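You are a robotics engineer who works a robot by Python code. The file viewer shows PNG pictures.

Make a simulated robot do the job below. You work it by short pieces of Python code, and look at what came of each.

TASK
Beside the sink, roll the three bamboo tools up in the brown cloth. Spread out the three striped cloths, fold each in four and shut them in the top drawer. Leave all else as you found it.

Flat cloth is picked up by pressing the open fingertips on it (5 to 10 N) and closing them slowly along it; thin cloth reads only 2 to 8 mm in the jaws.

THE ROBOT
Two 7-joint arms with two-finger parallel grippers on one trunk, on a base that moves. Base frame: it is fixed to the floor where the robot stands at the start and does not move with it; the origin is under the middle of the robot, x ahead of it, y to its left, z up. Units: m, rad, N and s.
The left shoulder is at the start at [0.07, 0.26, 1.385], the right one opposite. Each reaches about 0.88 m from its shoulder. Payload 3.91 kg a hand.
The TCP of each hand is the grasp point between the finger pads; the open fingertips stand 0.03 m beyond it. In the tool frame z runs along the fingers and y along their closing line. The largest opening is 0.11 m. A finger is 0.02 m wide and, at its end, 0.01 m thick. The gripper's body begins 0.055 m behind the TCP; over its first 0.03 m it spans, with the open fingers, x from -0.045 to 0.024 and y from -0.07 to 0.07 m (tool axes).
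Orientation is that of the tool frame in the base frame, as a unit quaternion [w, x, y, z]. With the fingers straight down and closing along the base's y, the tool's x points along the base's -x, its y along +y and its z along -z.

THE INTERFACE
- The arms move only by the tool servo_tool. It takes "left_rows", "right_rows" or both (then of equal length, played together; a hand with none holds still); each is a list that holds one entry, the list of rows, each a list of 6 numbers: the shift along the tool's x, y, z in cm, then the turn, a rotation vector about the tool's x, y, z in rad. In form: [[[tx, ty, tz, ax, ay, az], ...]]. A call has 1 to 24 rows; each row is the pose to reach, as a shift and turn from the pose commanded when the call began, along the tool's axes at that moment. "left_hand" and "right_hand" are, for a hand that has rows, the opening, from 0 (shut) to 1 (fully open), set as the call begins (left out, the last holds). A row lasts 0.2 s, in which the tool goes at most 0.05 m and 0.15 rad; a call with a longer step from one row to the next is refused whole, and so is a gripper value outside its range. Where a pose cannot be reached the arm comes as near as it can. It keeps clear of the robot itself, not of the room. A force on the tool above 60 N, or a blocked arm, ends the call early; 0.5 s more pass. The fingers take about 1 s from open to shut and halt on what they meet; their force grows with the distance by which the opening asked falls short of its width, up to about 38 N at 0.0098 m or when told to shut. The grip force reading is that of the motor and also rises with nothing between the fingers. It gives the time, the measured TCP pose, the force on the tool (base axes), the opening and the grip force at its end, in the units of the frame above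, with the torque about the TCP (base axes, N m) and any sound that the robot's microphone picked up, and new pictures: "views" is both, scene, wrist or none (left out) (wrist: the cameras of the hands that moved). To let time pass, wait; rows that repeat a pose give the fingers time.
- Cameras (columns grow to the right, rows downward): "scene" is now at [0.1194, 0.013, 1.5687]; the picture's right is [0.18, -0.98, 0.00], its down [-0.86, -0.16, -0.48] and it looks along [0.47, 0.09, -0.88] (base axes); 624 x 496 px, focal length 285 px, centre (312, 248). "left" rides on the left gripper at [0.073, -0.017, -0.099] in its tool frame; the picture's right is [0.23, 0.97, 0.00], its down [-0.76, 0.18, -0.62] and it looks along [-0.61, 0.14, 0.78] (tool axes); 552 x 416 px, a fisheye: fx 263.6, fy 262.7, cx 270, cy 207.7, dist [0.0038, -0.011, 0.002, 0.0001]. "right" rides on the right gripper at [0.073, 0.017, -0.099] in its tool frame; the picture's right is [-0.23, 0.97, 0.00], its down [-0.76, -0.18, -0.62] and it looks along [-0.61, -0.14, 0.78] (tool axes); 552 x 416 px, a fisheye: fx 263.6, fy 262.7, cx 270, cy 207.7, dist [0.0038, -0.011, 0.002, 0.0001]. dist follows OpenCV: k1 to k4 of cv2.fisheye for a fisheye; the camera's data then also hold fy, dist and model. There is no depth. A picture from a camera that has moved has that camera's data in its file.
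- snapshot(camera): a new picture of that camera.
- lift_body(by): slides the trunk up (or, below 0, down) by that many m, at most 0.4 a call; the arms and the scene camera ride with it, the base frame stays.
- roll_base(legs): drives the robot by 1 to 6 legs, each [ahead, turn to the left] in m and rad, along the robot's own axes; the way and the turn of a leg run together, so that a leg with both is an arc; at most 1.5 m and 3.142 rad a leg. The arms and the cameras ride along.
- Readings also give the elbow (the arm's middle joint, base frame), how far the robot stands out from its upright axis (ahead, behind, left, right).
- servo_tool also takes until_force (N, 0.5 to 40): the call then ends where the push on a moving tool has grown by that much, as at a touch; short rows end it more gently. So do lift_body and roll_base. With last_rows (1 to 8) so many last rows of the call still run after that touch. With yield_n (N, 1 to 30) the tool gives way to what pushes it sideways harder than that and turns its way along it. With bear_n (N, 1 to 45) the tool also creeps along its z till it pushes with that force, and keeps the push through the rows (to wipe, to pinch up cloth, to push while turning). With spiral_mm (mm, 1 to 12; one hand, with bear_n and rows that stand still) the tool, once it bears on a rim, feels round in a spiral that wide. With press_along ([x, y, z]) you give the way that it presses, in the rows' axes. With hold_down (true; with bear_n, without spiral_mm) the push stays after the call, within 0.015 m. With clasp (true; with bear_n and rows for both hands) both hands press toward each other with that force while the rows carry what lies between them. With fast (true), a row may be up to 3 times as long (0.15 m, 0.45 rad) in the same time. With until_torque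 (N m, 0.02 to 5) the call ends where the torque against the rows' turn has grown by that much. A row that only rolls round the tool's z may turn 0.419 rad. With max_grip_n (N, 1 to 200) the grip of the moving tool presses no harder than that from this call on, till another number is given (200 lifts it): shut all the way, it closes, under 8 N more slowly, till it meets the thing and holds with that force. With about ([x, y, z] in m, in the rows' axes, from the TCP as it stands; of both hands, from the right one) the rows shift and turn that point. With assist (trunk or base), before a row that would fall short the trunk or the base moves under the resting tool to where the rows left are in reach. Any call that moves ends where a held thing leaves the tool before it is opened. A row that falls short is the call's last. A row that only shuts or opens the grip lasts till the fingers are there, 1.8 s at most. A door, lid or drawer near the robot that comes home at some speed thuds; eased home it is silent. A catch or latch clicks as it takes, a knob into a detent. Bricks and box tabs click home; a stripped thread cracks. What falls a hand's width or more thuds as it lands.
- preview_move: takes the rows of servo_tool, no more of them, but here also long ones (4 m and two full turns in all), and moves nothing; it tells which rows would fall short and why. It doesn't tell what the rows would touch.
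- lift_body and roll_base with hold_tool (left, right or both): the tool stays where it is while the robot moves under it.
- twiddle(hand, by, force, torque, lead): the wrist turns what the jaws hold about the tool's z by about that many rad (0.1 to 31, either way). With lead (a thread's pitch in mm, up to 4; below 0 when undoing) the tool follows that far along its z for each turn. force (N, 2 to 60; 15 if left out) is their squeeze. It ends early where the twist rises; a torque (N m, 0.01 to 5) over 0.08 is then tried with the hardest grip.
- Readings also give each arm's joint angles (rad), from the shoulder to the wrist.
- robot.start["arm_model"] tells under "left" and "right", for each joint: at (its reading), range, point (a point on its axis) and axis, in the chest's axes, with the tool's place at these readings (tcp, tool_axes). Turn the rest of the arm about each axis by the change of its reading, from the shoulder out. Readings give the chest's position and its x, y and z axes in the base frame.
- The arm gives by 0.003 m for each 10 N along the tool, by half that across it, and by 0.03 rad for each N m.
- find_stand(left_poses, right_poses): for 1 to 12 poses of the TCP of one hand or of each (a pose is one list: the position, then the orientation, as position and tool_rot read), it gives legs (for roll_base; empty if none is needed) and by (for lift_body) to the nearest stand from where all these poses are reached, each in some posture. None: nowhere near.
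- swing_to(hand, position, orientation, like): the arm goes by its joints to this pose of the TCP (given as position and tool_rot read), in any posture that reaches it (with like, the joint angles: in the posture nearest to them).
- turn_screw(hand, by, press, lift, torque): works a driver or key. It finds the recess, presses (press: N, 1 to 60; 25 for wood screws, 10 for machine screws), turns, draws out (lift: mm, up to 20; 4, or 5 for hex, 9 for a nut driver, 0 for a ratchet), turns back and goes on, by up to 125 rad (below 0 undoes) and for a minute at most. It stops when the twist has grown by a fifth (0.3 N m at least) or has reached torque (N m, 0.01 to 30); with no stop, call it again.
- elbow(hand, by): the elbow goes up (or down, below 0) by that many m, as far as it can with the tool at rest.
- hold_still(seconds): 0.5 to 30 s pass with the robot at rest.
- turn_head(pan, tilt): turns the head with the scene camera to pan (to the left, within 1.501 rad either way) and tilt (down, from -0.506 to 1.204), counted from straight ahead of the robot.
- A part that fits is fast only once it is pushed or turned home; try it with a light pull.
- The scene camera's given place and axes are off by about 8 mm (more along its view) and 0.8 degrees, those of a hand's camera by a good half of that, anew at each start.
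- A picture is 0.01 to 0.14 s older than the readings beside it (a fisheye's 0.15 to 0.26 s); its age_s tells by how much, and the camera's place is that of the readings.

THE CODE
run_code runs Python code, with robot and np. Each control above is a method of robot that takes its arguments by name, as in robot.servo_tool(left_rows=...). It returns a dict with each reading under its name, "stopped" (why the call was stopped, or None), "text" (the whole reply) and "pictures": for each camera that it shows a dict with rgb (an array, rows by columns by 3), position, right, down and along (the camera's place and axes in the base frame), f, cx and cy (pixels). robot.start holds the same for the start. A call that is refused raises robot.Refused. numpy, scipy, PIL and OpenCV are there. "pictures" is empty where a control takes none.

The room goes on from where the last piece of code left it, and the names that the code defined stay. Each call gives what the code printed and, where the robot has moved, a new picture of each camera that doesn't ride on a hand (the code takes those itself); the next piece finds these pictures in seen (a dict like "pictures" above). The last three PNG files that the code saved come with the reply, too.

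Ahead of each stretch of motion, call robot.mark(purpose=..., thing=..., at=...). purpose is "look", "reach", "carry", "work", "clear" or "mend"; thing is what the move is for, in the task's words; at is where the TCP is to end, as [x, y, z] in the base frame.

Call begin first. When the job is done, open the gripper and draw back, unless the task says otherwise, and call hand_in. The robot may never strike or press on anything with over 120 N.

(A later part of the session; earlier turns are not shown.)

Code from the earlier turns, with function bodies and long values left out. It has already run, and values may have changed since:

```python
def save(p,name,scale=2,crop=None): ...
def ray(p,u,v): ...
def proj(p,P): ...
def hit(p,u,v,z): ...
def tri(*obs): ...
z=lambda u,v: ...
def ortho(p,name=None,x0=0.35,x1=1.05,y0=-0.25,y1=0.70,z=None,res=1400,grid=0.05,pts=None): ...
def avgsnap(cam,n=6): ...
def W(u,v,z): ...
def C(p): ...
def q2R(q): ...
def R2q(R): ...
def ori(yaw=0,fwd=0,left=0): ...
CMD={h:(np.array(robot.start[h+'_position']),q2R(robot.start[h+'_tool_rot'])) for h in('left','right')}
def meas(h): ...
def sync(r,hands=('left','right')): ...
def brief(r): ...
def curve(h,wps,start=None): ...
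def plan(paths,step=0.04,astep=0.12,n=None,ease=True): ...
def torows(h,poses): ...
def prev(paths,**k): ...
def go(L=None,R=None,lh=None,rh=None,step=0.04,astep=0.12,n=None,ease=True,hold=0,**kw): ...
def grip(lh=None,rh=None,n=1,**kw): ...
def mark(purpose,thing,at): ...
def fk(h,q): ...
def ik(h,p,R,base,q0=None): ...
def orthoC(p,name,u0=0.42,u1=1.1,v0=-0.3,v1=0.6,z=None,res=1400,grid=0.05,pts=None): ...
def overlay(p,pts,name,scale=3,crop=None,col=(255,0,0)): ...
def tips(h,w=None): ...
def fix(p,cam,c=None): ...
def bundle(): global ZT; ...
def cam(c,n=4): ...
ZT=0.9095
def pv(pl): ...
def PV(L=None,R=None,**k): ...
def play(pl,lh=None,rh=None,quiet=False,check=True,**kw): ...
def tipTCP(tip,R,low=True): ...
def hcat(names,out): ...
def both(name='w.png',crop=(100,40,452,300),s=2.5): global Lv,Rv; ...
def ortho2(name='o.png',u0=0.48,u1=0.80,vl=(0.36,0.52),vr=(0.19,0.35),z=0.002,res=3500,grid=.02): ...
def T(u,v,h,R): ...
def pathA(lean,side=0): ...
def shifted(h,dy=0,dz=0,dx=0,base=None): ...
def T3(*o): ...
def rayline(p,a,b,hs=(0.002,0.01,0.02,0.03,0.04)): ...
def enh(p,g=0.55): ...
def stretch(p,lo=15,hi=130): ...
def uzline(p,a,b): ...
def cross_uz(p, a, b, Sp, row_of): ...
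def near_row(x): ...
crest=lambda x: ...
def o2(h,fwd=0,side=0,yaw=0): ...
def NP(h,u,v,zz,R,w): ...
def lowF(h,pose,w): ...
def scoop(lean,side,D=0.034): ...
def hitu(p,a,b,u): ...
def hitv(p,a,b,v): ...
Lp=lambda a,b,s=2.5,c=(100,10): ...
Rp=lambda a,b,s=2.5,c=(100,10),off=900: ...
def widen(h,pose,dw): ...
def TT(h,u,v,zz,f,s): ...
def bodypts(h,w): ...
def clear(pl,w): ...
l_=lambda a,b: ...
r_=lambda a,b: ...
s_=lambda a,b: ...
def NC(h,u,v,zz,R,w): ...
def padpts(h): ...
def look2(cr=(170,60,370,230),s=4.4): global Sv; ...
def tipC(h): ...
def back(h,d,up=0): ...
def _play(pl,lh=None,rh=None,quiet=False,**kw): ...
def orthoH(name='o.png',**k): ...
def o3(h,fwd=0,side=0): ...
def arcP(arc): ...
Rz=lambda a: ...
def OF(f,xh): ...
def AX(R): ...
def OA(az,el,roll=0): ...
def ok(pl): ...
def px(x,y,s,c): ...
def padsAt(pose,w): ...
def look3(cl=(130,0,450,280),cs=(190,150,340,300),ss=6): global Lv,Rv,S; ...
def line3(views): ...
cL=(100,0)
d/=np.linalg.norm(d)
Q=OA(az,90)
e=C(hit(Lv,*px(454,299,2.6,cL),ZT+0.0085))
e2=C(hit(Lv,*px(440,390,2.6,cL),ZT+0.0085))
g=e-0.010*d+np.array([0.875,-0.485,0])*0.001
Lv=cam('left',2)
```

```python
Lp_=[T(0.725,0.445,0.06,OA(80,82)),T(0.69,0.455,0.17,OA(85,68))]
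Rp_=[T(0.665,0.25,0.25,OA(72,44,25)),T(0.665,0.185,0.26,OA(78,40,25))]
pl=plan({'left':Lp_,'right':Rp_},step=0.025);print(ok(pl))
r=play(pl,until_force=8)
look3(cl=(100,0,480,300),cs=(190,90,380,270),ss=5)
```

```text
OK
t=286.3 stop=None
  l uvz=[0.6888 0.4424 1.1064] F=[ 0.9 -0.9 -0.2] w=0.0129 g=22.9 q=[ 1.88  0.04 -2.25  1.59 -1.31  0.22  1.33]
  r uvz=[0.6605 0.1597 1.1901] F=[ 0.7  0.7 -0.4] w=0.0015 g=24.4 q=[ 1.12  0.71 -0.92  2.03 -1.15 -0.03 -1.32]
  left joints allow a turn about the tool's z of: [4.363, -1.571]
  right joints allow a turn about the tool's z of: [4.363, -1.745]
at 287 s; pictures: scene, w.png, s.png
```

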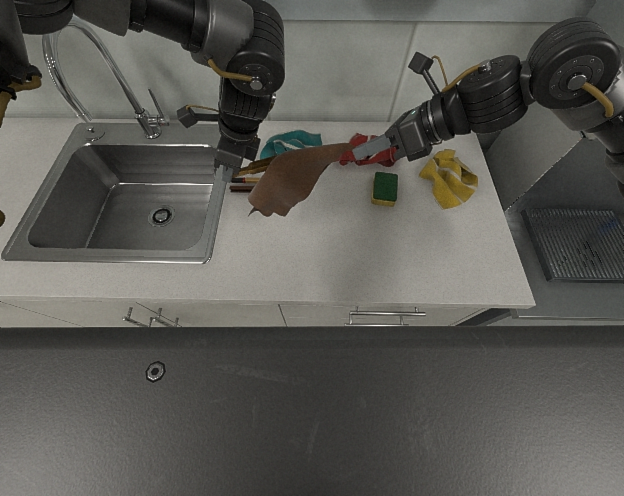

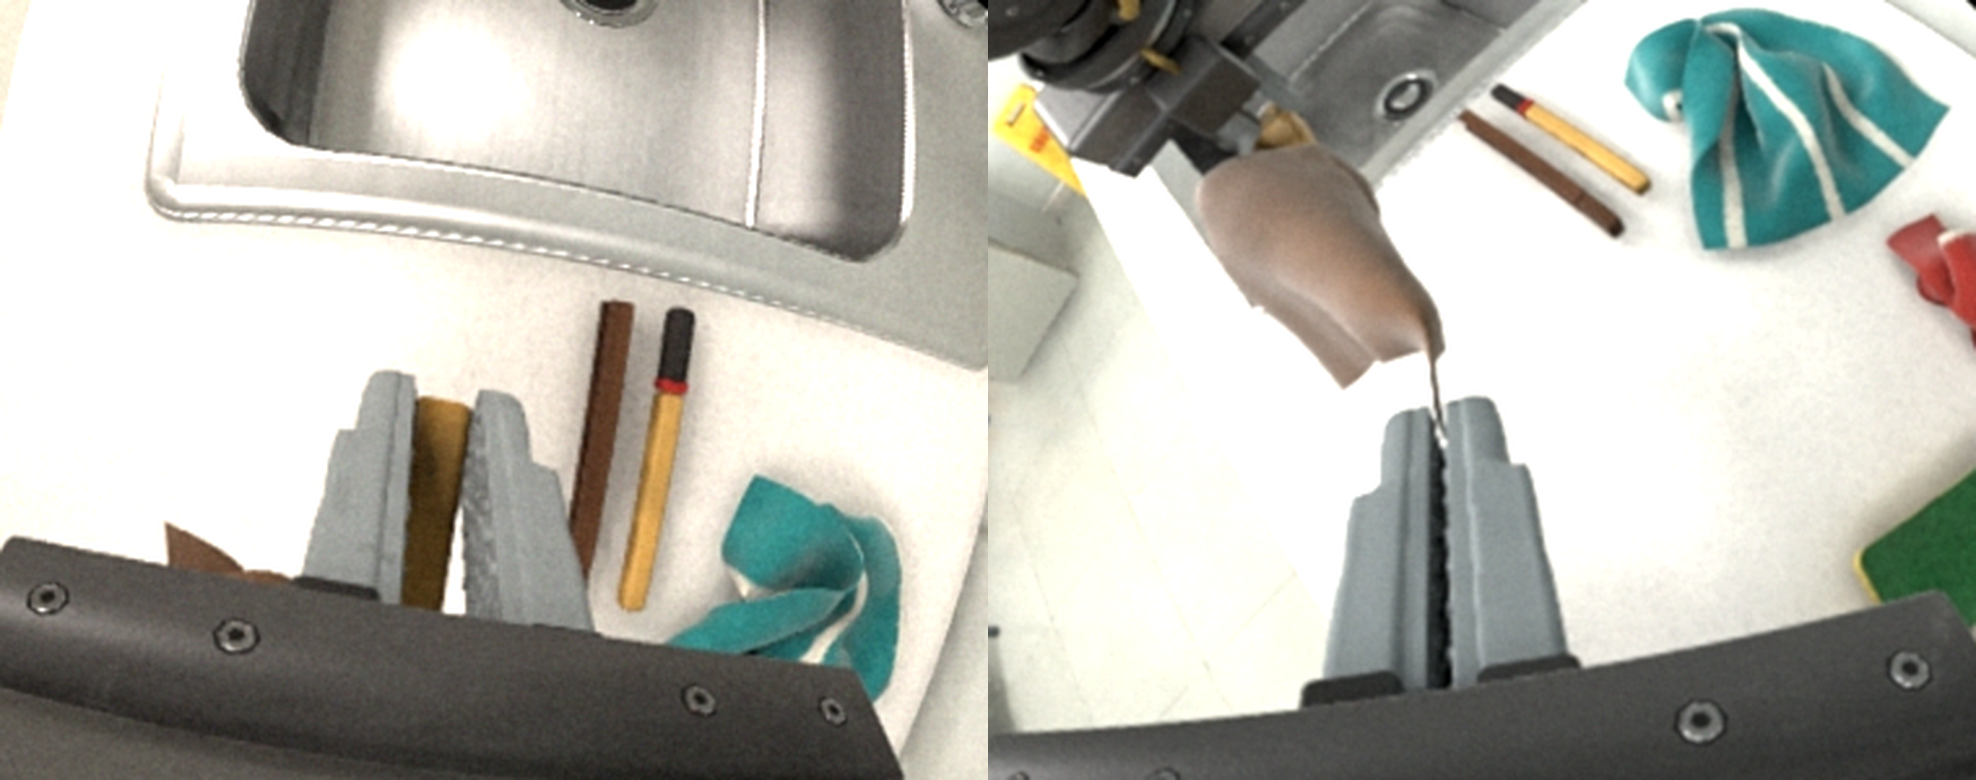

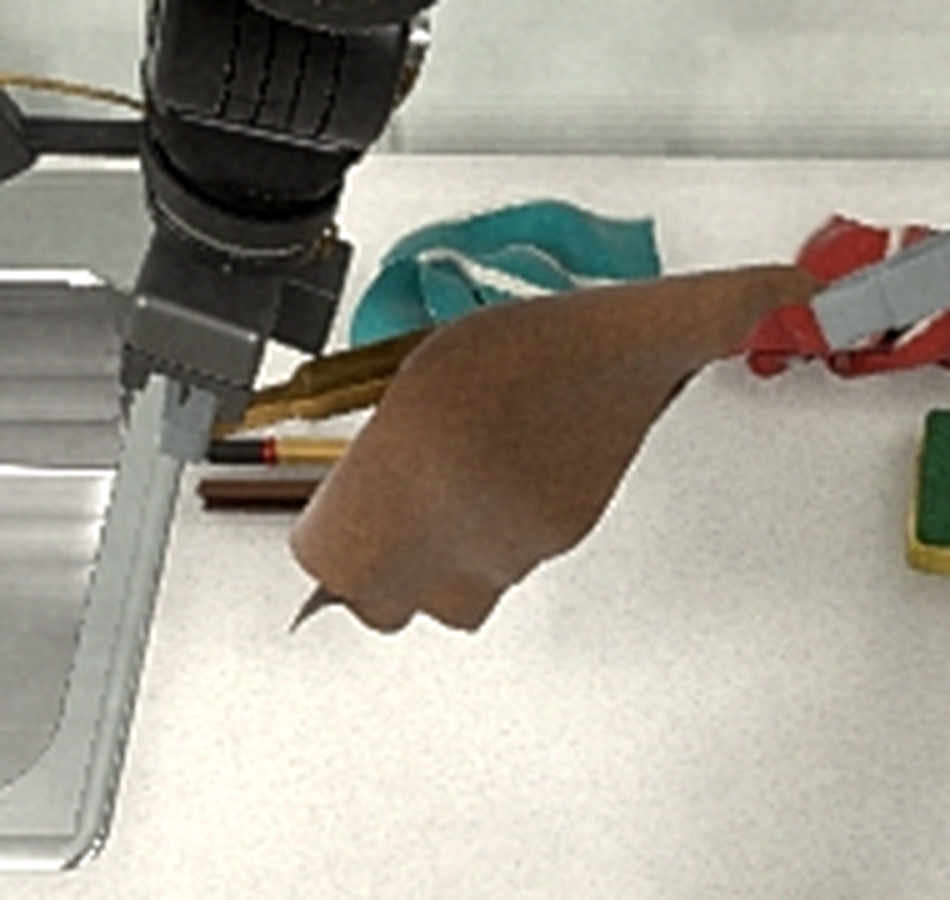

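```python
r=go(R=[T(0.660,0.125,0.275,OA(78,40,25))],L=[CMD['left']],step=0.006,until_force=14,max_grip_n=200)
look3(cl=(100,0,480,300),cs=(190,90,400,270),ss=5)
```

```text
t=289.6 stop=stopped in row 11 (left hand): the force on the tool changed by as much as was asked; the commanded pose now lies on the row's line, as far along as the tool got
  l uvz=[0.6891 0.4347 1.1088] F=[-0.1 -7.5  1.9] w=0.0129 g=38.4 q=[ 1.88  0.04 -2.24  1.59 -1.31  0.22  1.33]
  r uvz=[0.6555 0.1187 1.1996] F=[ 1.   7.  -2.4] w=0.0015 g=24.8 q=[ 1.11  0.82 -0.88  2.05 -1.15  0.07 -1.35]
  left joints allow a turn about the tool's z of: [4.363, -1.571]
  right joints allow a turn about the tool's z of: [4.363, -1.571]
  stopped in row 11 (left hand): the force on the tool changed by as much as was asked; the commanded pose now lies on the row's line, as far along as the tool got
at 290 s; pictures: scene, w.png, s.png
```

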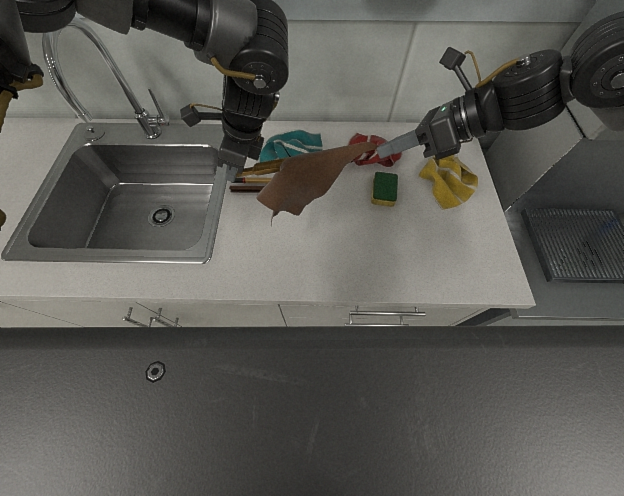

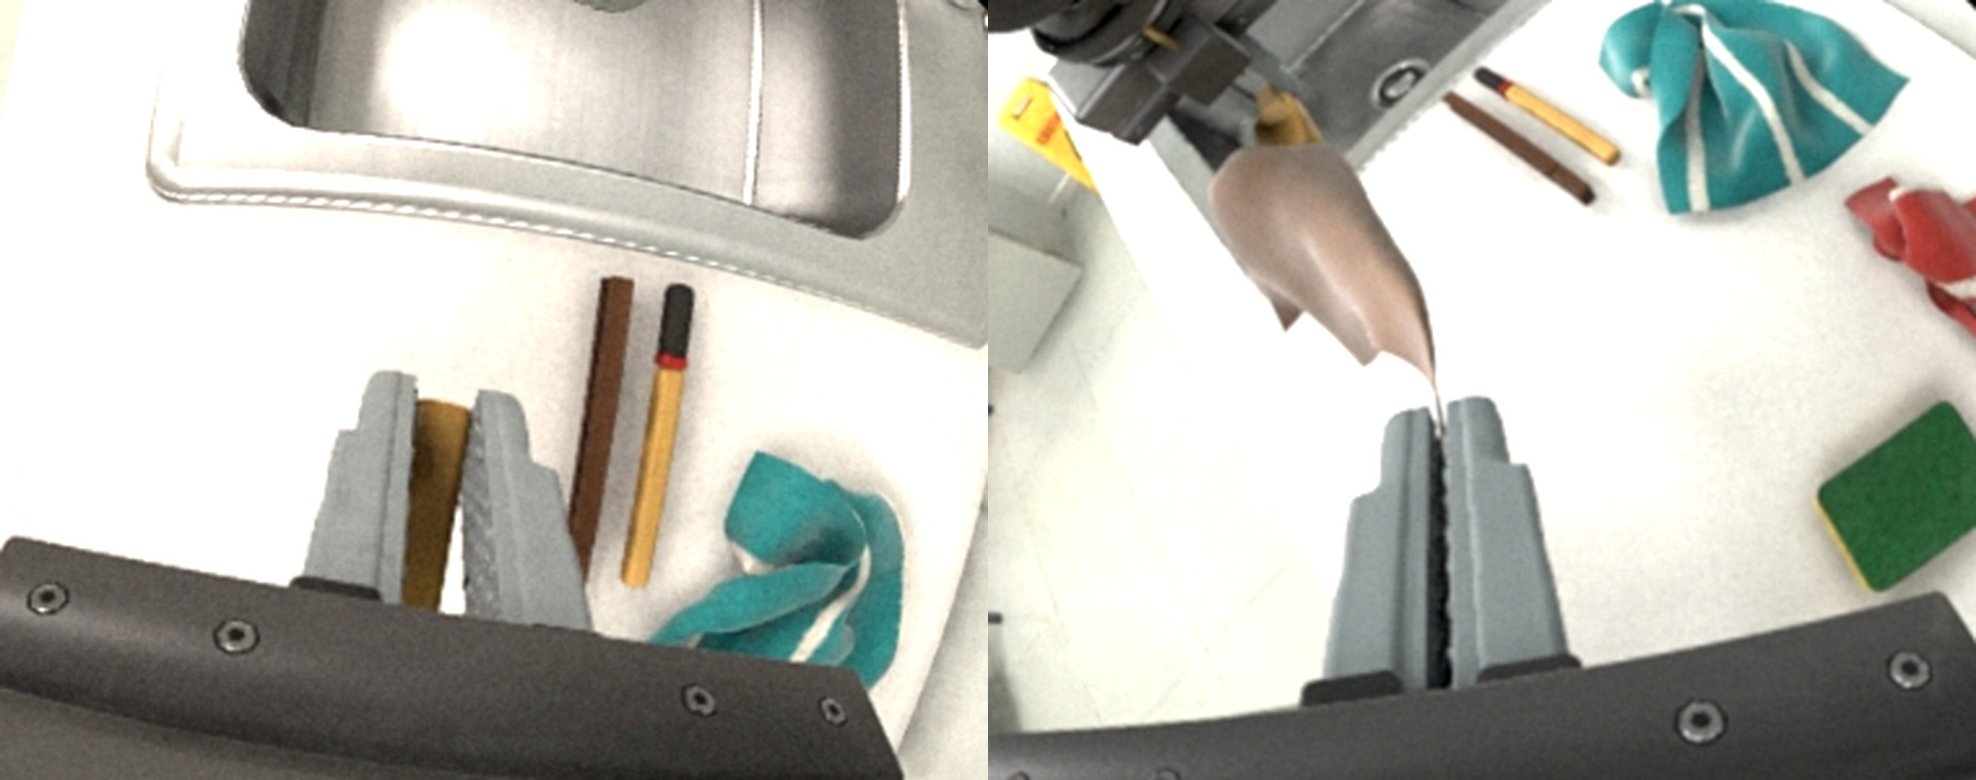

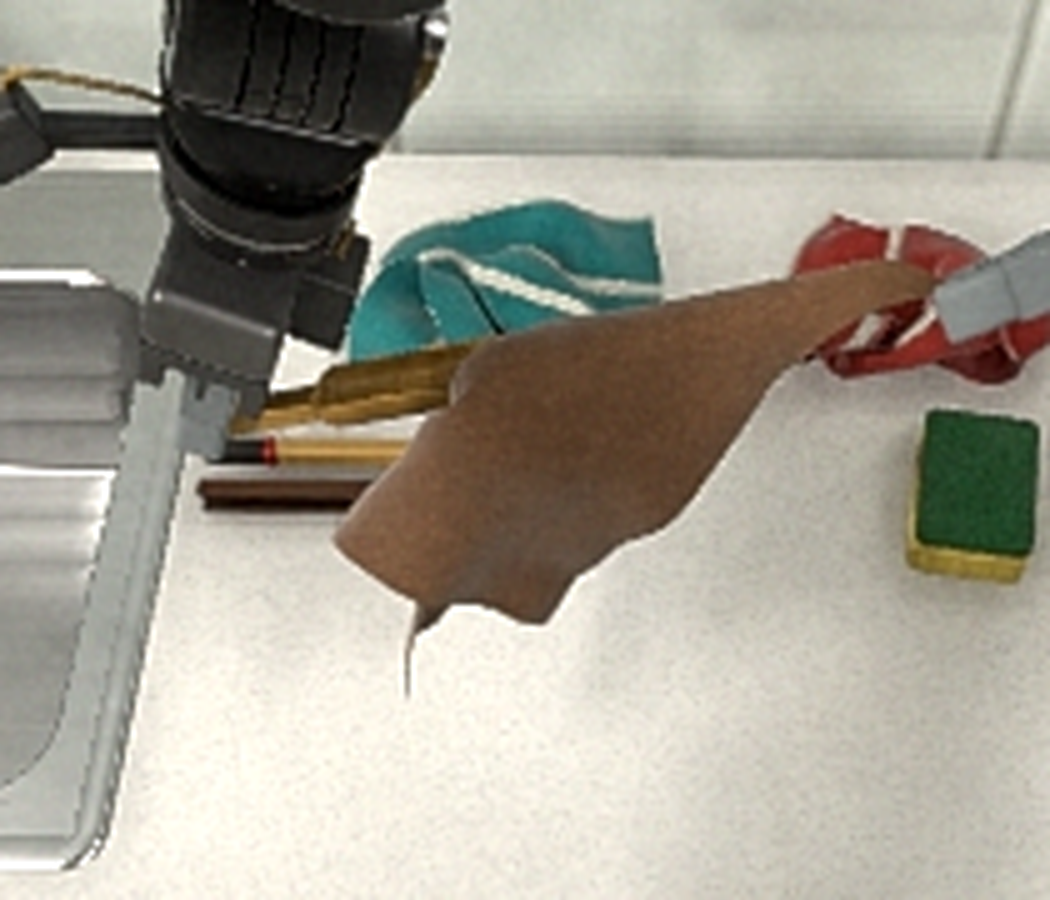

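```python
r=go(R=[T(0.657,0.10,0.29,OA(78,40,25))],step=0.006,until_force=12,max_grip_n=200)
look3(cl=(100,0,480,300),cs=(190,90,420,270),ss=5)
```

```text
t=292.3 stop=stopped in row 7 (right hand): the force on the tool changed by as much as was asked; the commanded pose now lies on the row's line, as far along as the tool got
  l uvz=[0.6891 0.4266 1.1115] F=[-0.3 -8.7  2.5] w=0.0125 g=38.6 q=[ 1.88  0.03 -2.22  1.59 -1.3   0.22  1.33]
  r uvz=[0.6548 0.1026 1.2069] F=[ 1.2  8.7 -2.9] w=0.0015 g=24.0 q=[ 1.12  0.85 -0.87  2.05 -1.16  0.11 -1.36]
  right joints allow a turn about the tool's z of: [4.363, -1.571]
  stopped in row 7 (right hand): the force on the tool changed by as much as was asked; the commanded pose now lies on the row's line, as far along as the tool got
at 293 s; pictures: scene, w.png, s.png
```

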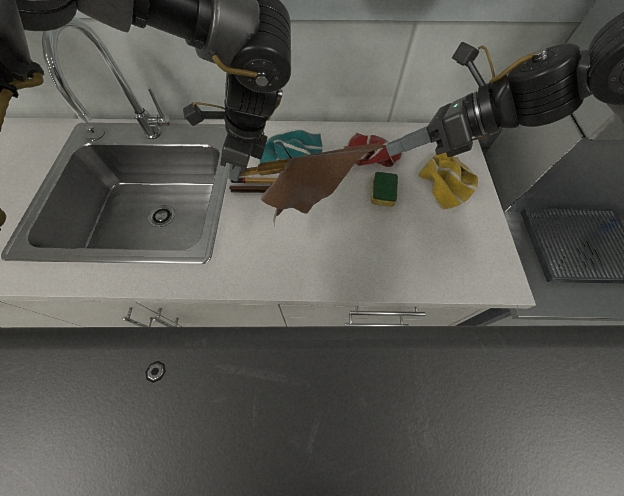

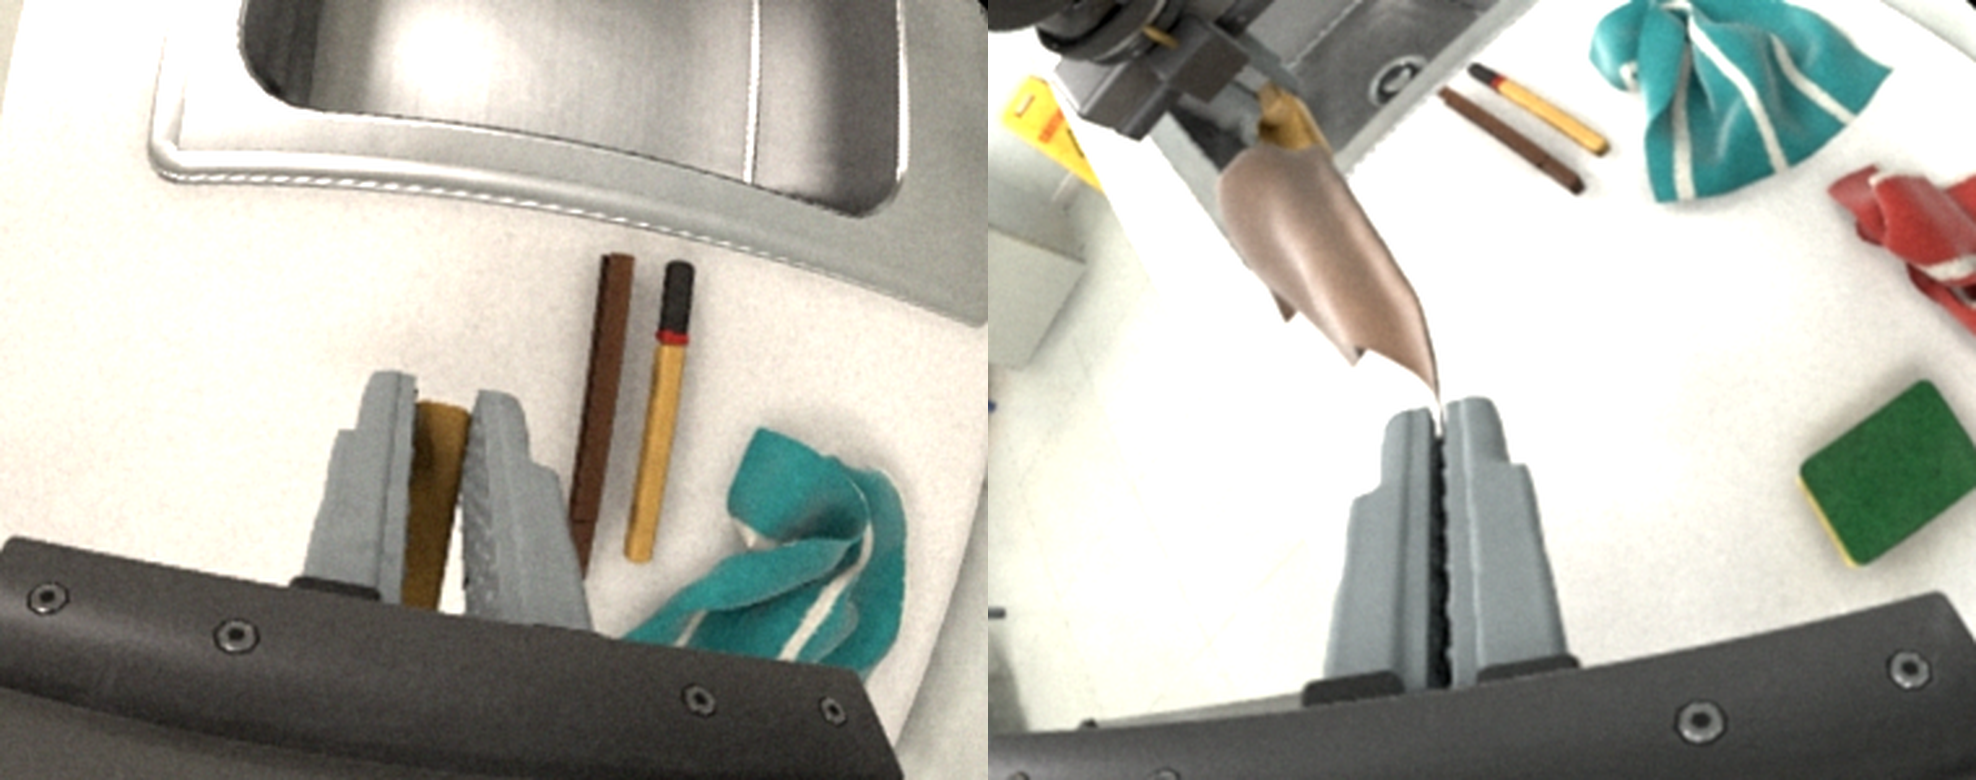

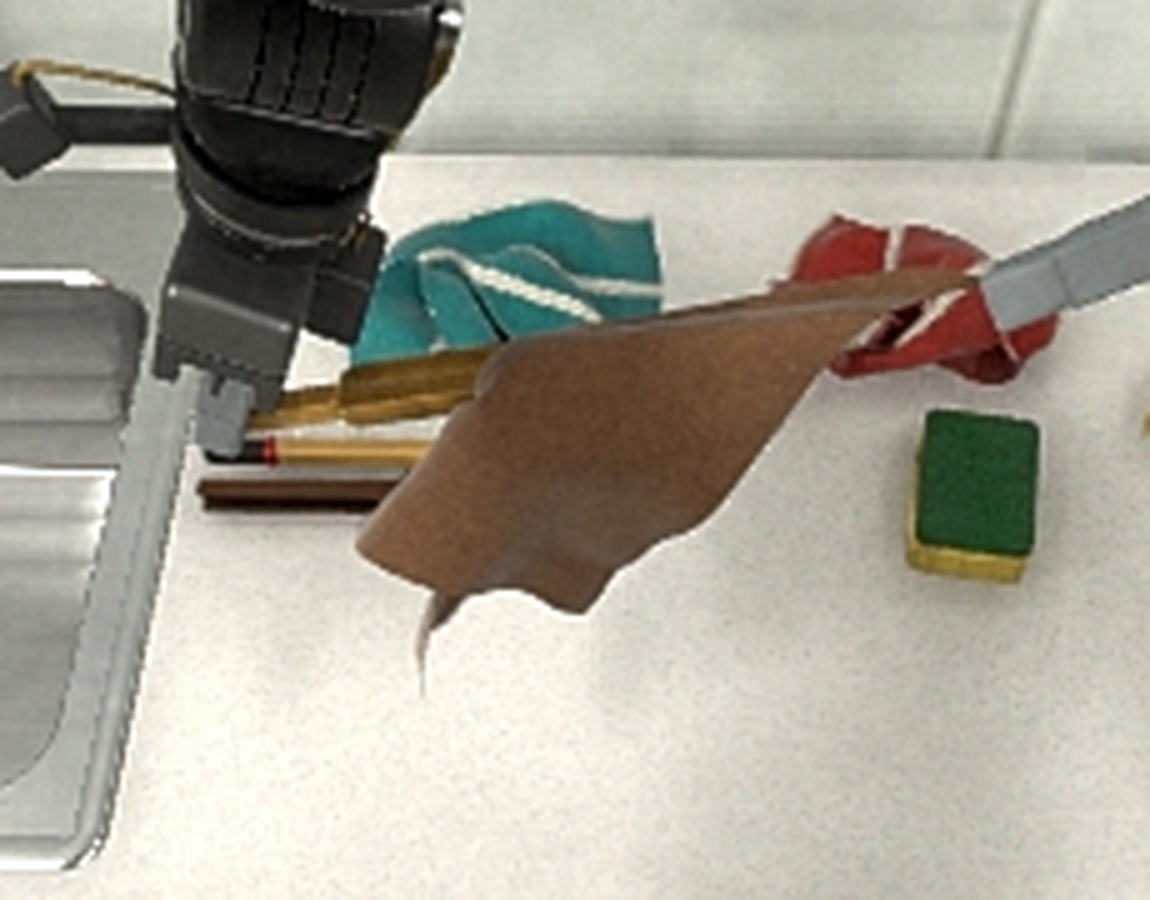

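```python
Lp_=[T(0.71,0.43,0.15,OA(60,78)),T(0.75,0.42,0.11,OA(15,88))]
Rp_=[T(0.67,0.18,0.24,OA(78,40,25)),T(0.675,0.225,0.19,OA(80,40,25))]
pl=plan({'left':Lp_,'right':Rp_},step=0.025);print(ok(pl))
r=play(pl)
look3(cl=(100,0,480,300),cs=(190,110,400,290),ss=5)
```

```text
OK
t=296.0 stop=None
  l uvz=[0.7488 0.4136 1.0513] F=[ 0.8 -2.4 -0.7] w=0.0129 g=37.9 q=[ 1.73  0.18 -2.2   1.35 -1.    0.24 -0.12]
  r uvz=[0.6726 0.1995 1.1193] F=[-0.3  2.7  0.1] w=0.0015 g=24.6 q=[ 1.01  0.6  -1.    1.88 -1.06 -0.13 -1.52]
  left joints allow a turn about the tool's z of: [2.967, -3.316]
  right joints allow a turn about the tool's z of: [4.538, -1.571]
at 297 s; pictures: scene, w.png, s.png
```

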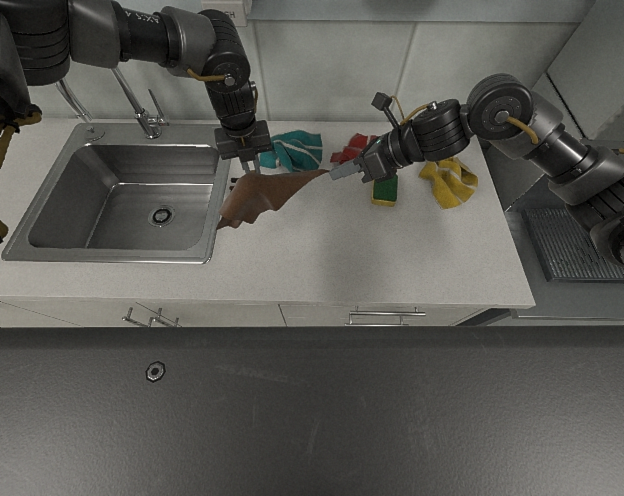

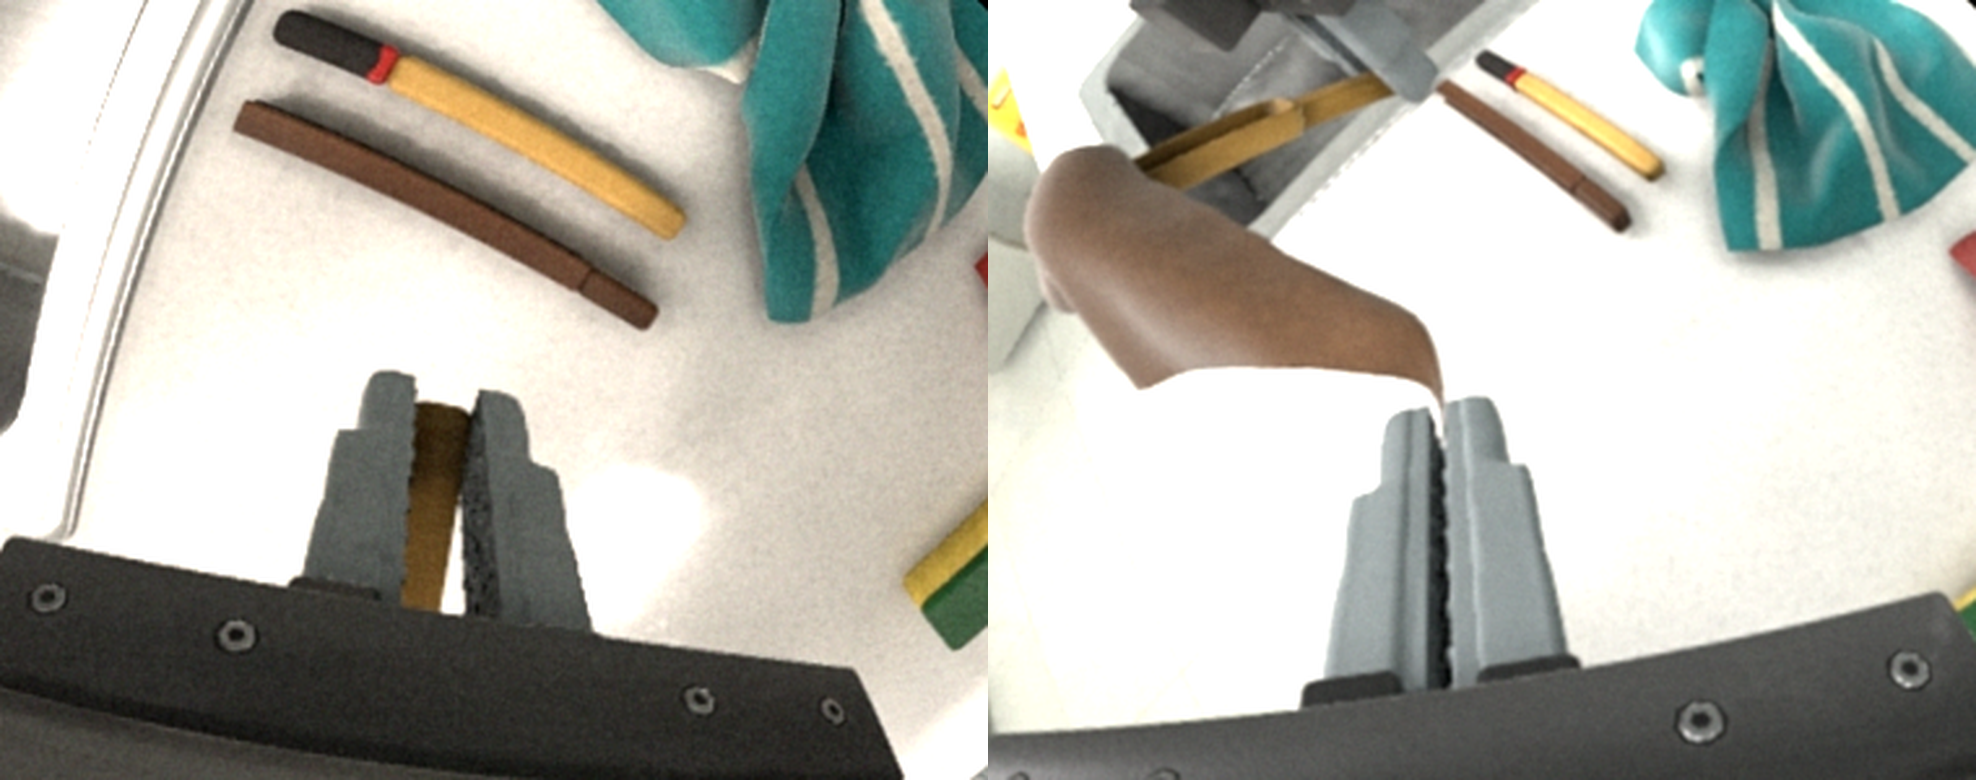

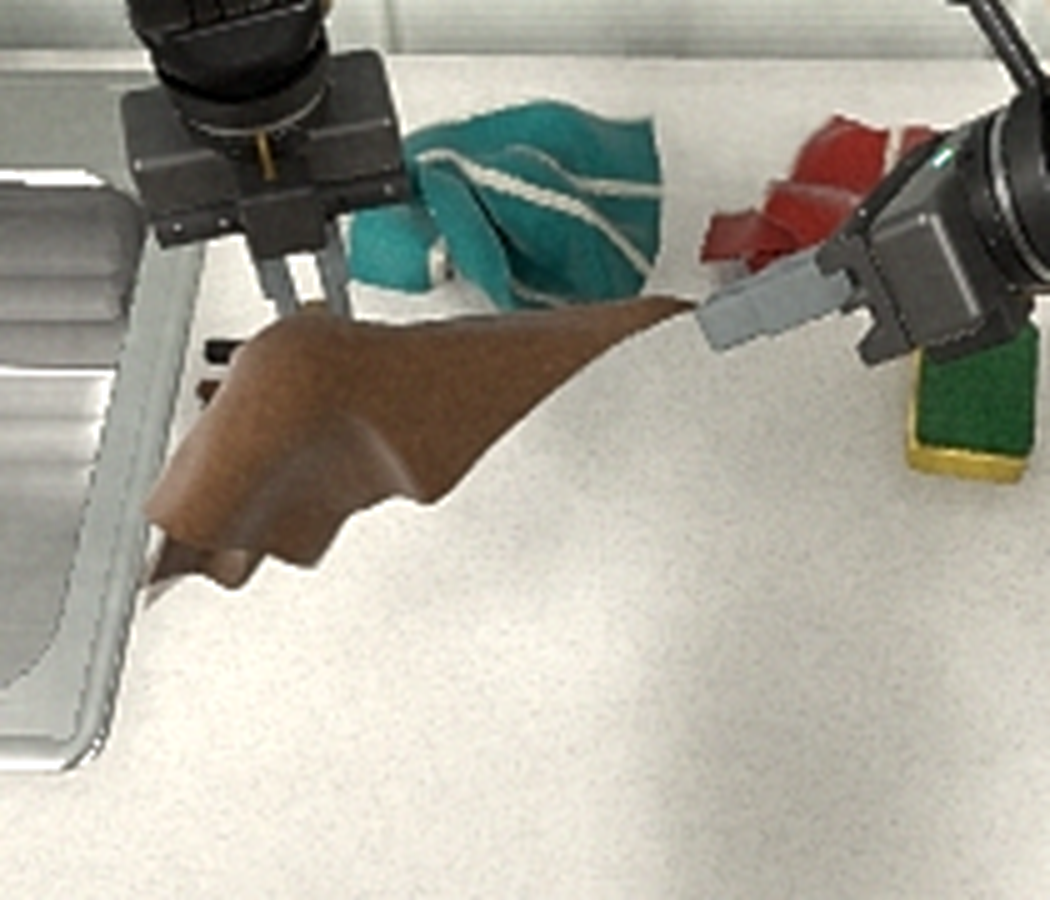

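```python
Lp_=[T(0.745,0.39,0.10,OA(-15,90)),T(0.735,0.365,0.09,ori(-220,0,14))]
Rp_=[T(0.65,0.26,0.21,OA(80,42,25)),T(0.63,0.30,0.235,OA(75,45,25))]
pl=plan({'left':Lp_,'right':Rp_},step=0.02);print(ok(pl),AX(Lp_[1][1]))
r=play(pl,until_force=6)
look3(cl=(100,0,480,300),cs=(170,110,380,290),ss=5)
```

```text
OK [[ 0.77 -0.62 -0.16]
 [-0.64 -0.74 -0.19]
 [ 0.    0.24 -0.97]]
t=306.1 stop=None
  l uvz=[0.7345 0.3514 1.0314] F=[ 0.2 -0.1  0. ] w=0.0129 g=38.2 q=[ 1.65 -0.13 -2.21  1.09 -1.24  0.27 -1.07]
  r uvz=[0.6269 0.2767 1.1648] F=[ 0.7  0.4 -0.5] w=0.0015 g=23.6 q=[ 1.18  0.4  -1.1   2.06 -1.21 -0.37 -1.02]
  left joints allow a turn about the tool's z of: [0.0, -4.189]
  right joints allow a turn about the tool's z of: [0.0, -1.92]
at 307 s; pictures: scene, w.png, s.png
```

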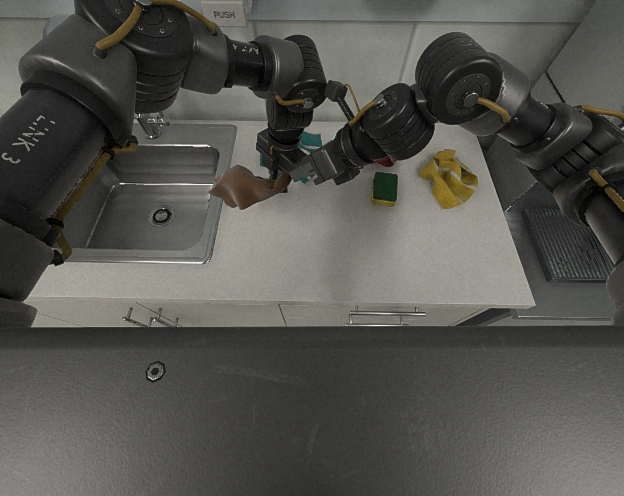

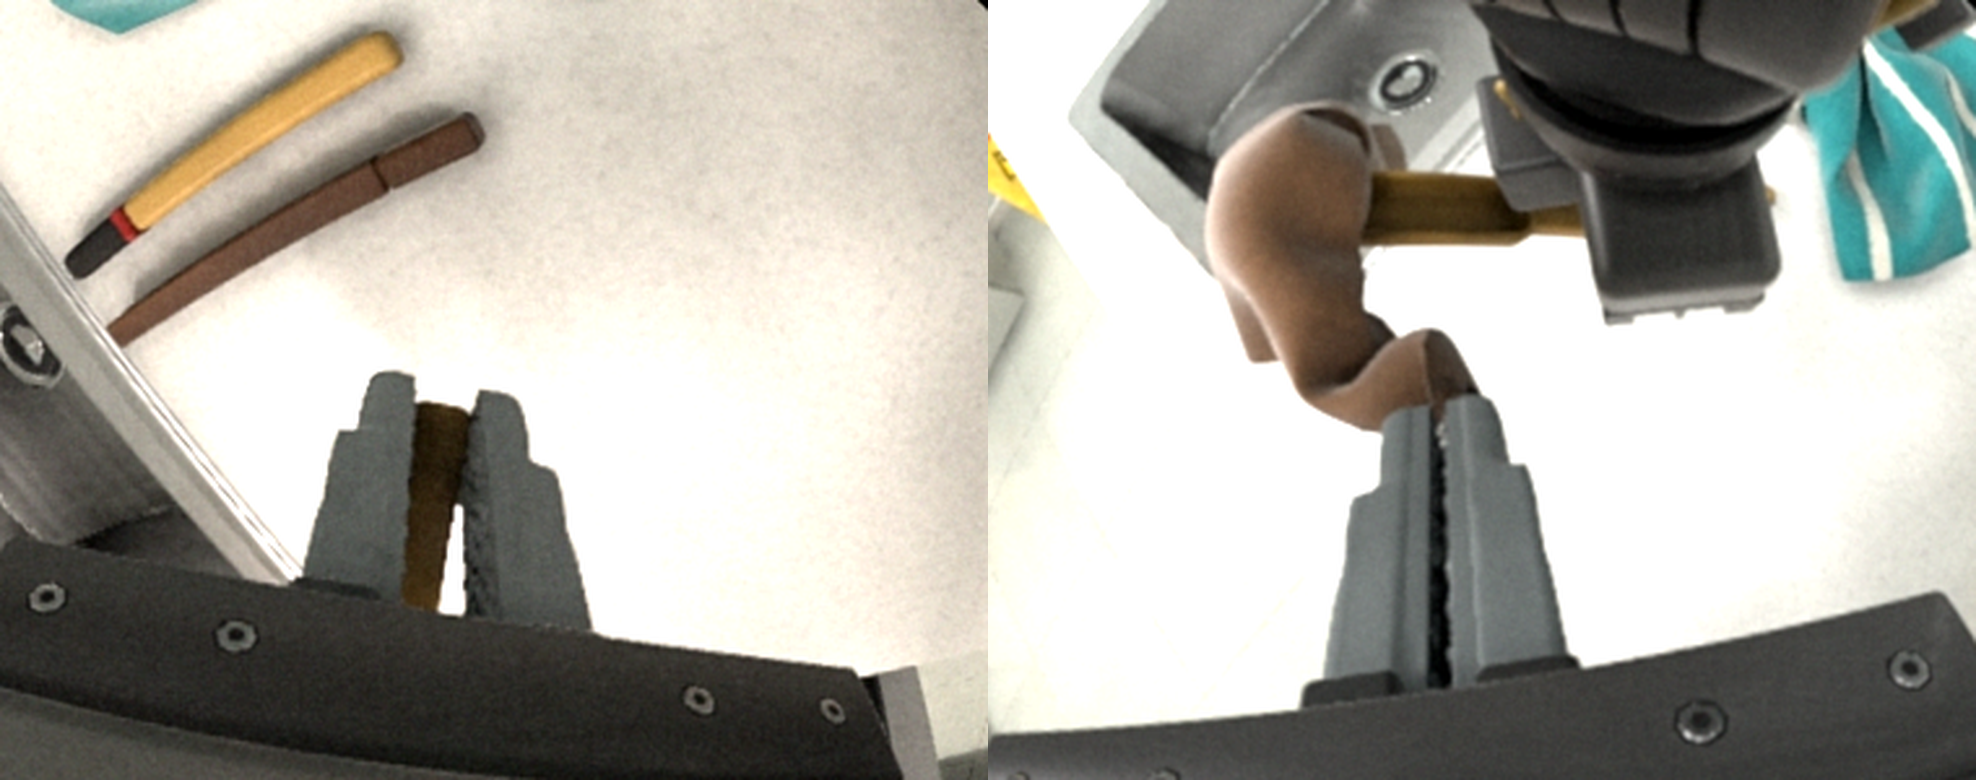

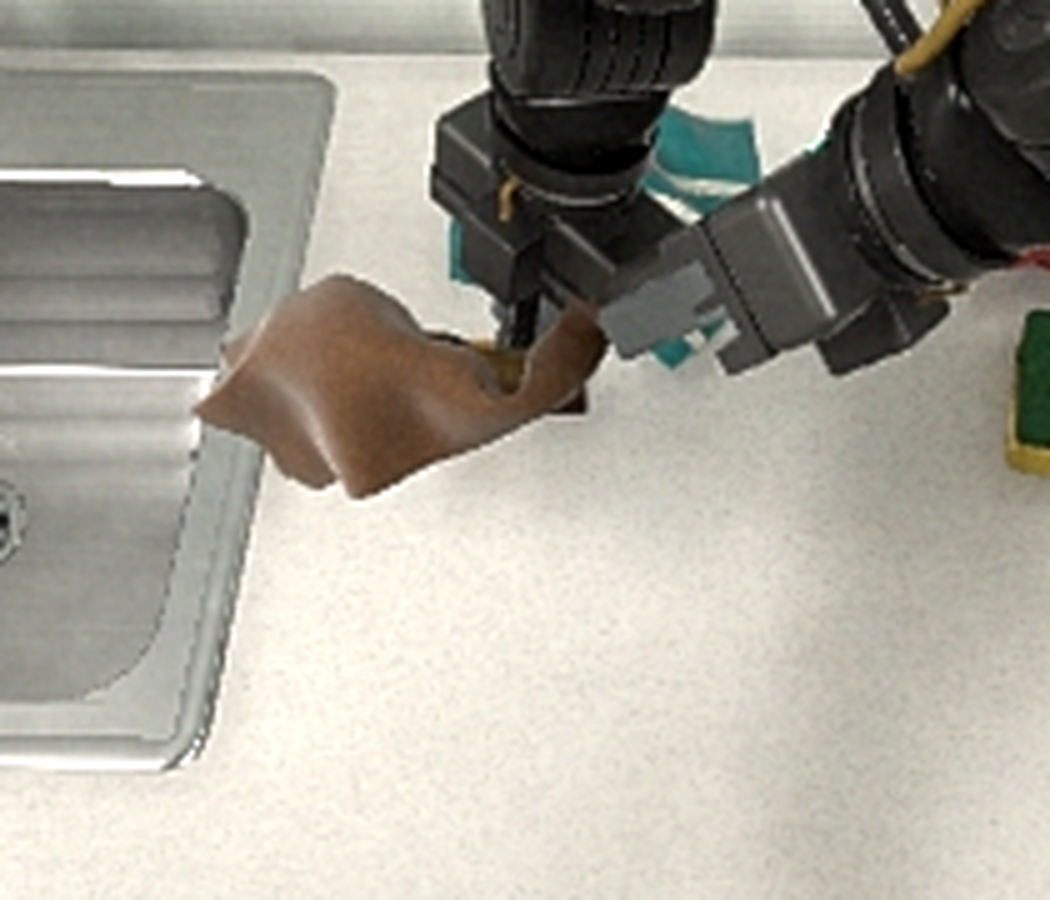

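```python
Rv=cam('right',4);S=cam('scene',4)
save(stretch(Rv,0,130),'b.png',7,(170,25,320,180));save(stretch(S,0,110),'a.png',11,(200,140,310,220))
a=T3((Rv,*px(1530-988,232,2.6,(100,0))),(S,*px(515,385,5,(170,110))));print(a, tipC('left'),tipC('right'))
```

```text
(array([0.6883, 0.3624, 0.1399]), [0.0071, 0.0071]) [0.7347 0.3583 0.0927] [0.633  0.2971 0.2341]
at 307 s; pictures: b.png, a.png
```

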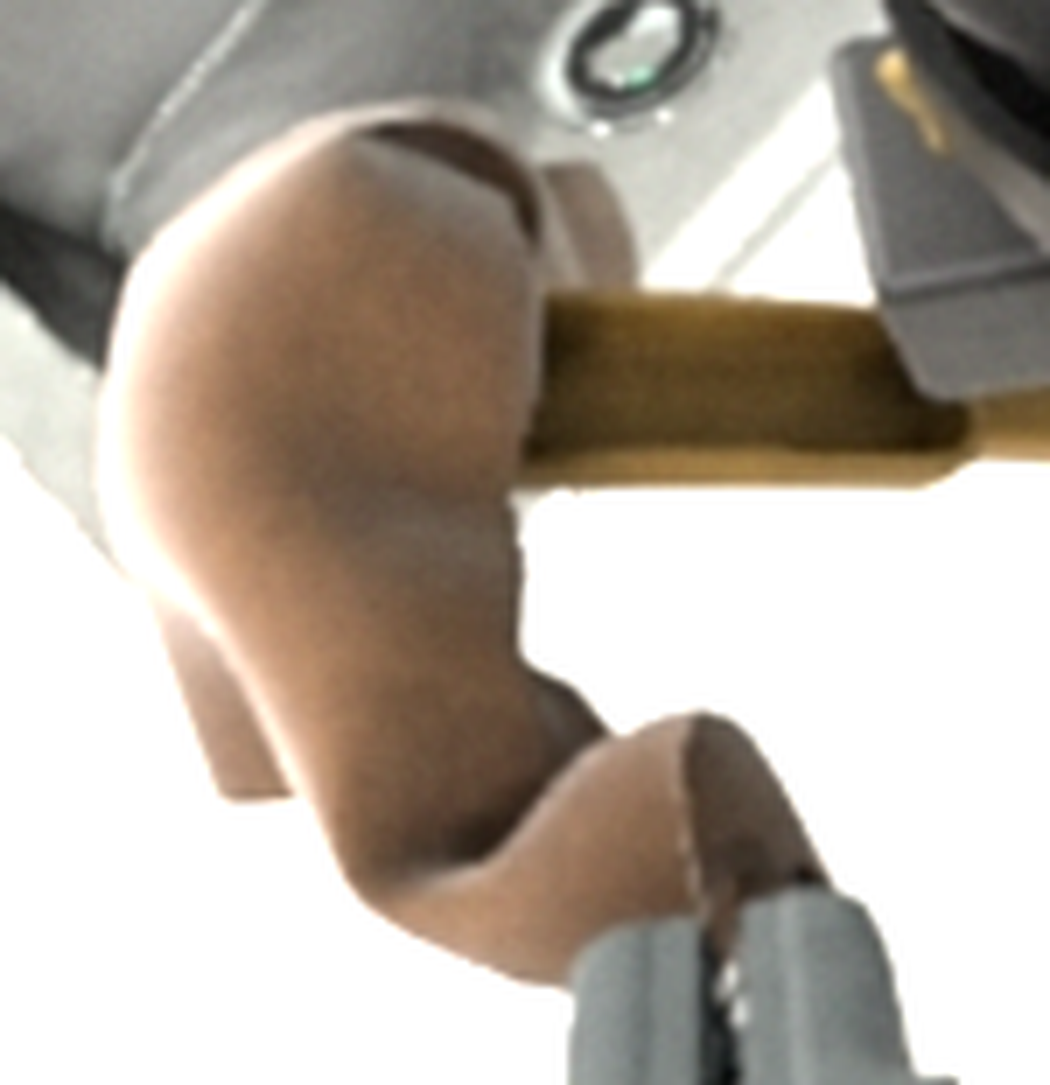

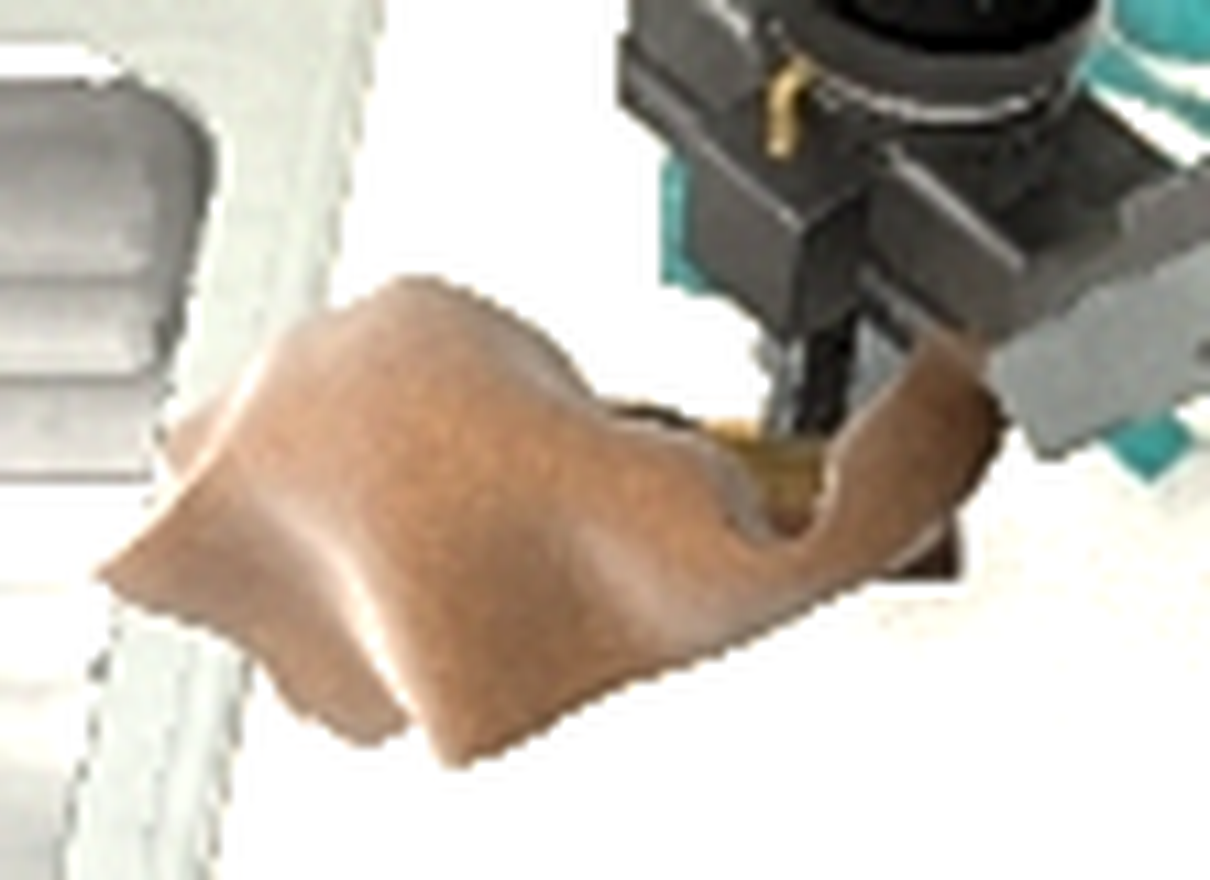

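```python
def inTool(h,p,x,y,yy=0.0):
    P,R=meas(h);o,d=ray(p,x,y);o=R.inv().apply(o-P);d=R.inv().apply(d);t=(yy-o[1])/d[1];return (o+t*d).round(4)
for yy in (0.014,-0.014):
    print(yy,[inTool('left',Rv,*px(x,y,7,(170,25)),yy) for x,y in [(540,450),(930,450),(540,295),(870,310)]])
print(AX(meas('left')[1]))
```

```text
0.014 [array([-0.0924,  0.014 , -0.0588]), array([-0.0504,  0.014 , -0.0273]), array([-0.0755,  0.014 , -0.1028]), array([-0.048 ,  0.014 , -0.0802])]
-0.014 [array([-0.1187, -0.014 ,  0.0185]), array([-0.0608, -0.014 ,  0.0621]), array([-0.0953, -0.014 , -0.0422]), array([-0.0574, -0.014 , -0.011 ])]
[[ 0.76 -0.63 -0.14]
 [-0.65 -0.74 -0.18]
 [ 0.01  0.23 -0.97]]
at 307 s; pictures: none, as the robot has not moved
```

```python
Lp_=[T(0.74,0.41,0.10,OA(15,84)),T(0.735,0.47,0.07,OA(65,68)),T(0.732,0.49,0.022,OA(90,54))]
Rp_=[T(0.62,0.26,0.215,OA(75,45,25)),T(0.615,0.22,0.16,OA(72,45,25)),T(0.62,0.22,0.11,OA(70,45,25))]
pl=plan({'left':Lp_,'right':Rp_},step=0.03,astep=0.14);print(len(pl['left']),ok(pl),clear(pl,0.013))
r=play(pl)
r=go(L=[T(0.732,0.49,0.006,OA(90,54))],step=0.005,until_force=3)
look3(cl=(100,0,480,300),cs=(170,110,380,290),ss=5)
```

```text
19 OK {'left': (0.0161, 0.0643), 'right': (0.0997, 0.1203)}
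t=311.0 stop=None
  l uvz=[0.731  0.4716 0.9561] F=[-1.8 -3.6  2. ] w=0.0129 g=38.3 q=[ 1.4  -0.16 -2.34  0.79 -1.44  0.05  0.99]
  r uvz=[0.6132 0.2002 1.0402] F=[ 3.3  3.5 -2.5] w=0.0015 g=24.0 q=[ 0.84  0.62 -1.1   2.05 -0.97 -0.46 -1.4 ]
  left joints allow a turn about the tool's z of: [4.014, -1.92]
  right joints allow a turn about the tool's z of: [4.363, -1.571]
t=312.9 stop=stopped in row 5 (left hand): the force on the tool changed by as much as was asked; the commanded pose now lies on the row's line, as far along as the tool got
  l uvz=[0.732  0.4707 0.9432] F=[-1.6 -3.5  2.2] w=0.0129 g=37.9 q=[ 1.37 -0.17 -2.35  0.74 -1.42  0.04  0.98]
  r uvz=[0.614  0.2012 1.0386] F=[ 3.2  3.1 -2.3] w=0.0015 g=24.2 q=[ 0.84  0.62 -1.1   2.05 -0.96 -0.46 -1.41]
  left joints allow a turn about the tool's z of: [4.014, -1.92]
  stopped in row 5 (left hand): the force on the tool changed by as much as was asked; the commanded pose now lies on the row's line, as far along as the tool got
at 313 s; pictures: scene, w.png, s.png
```

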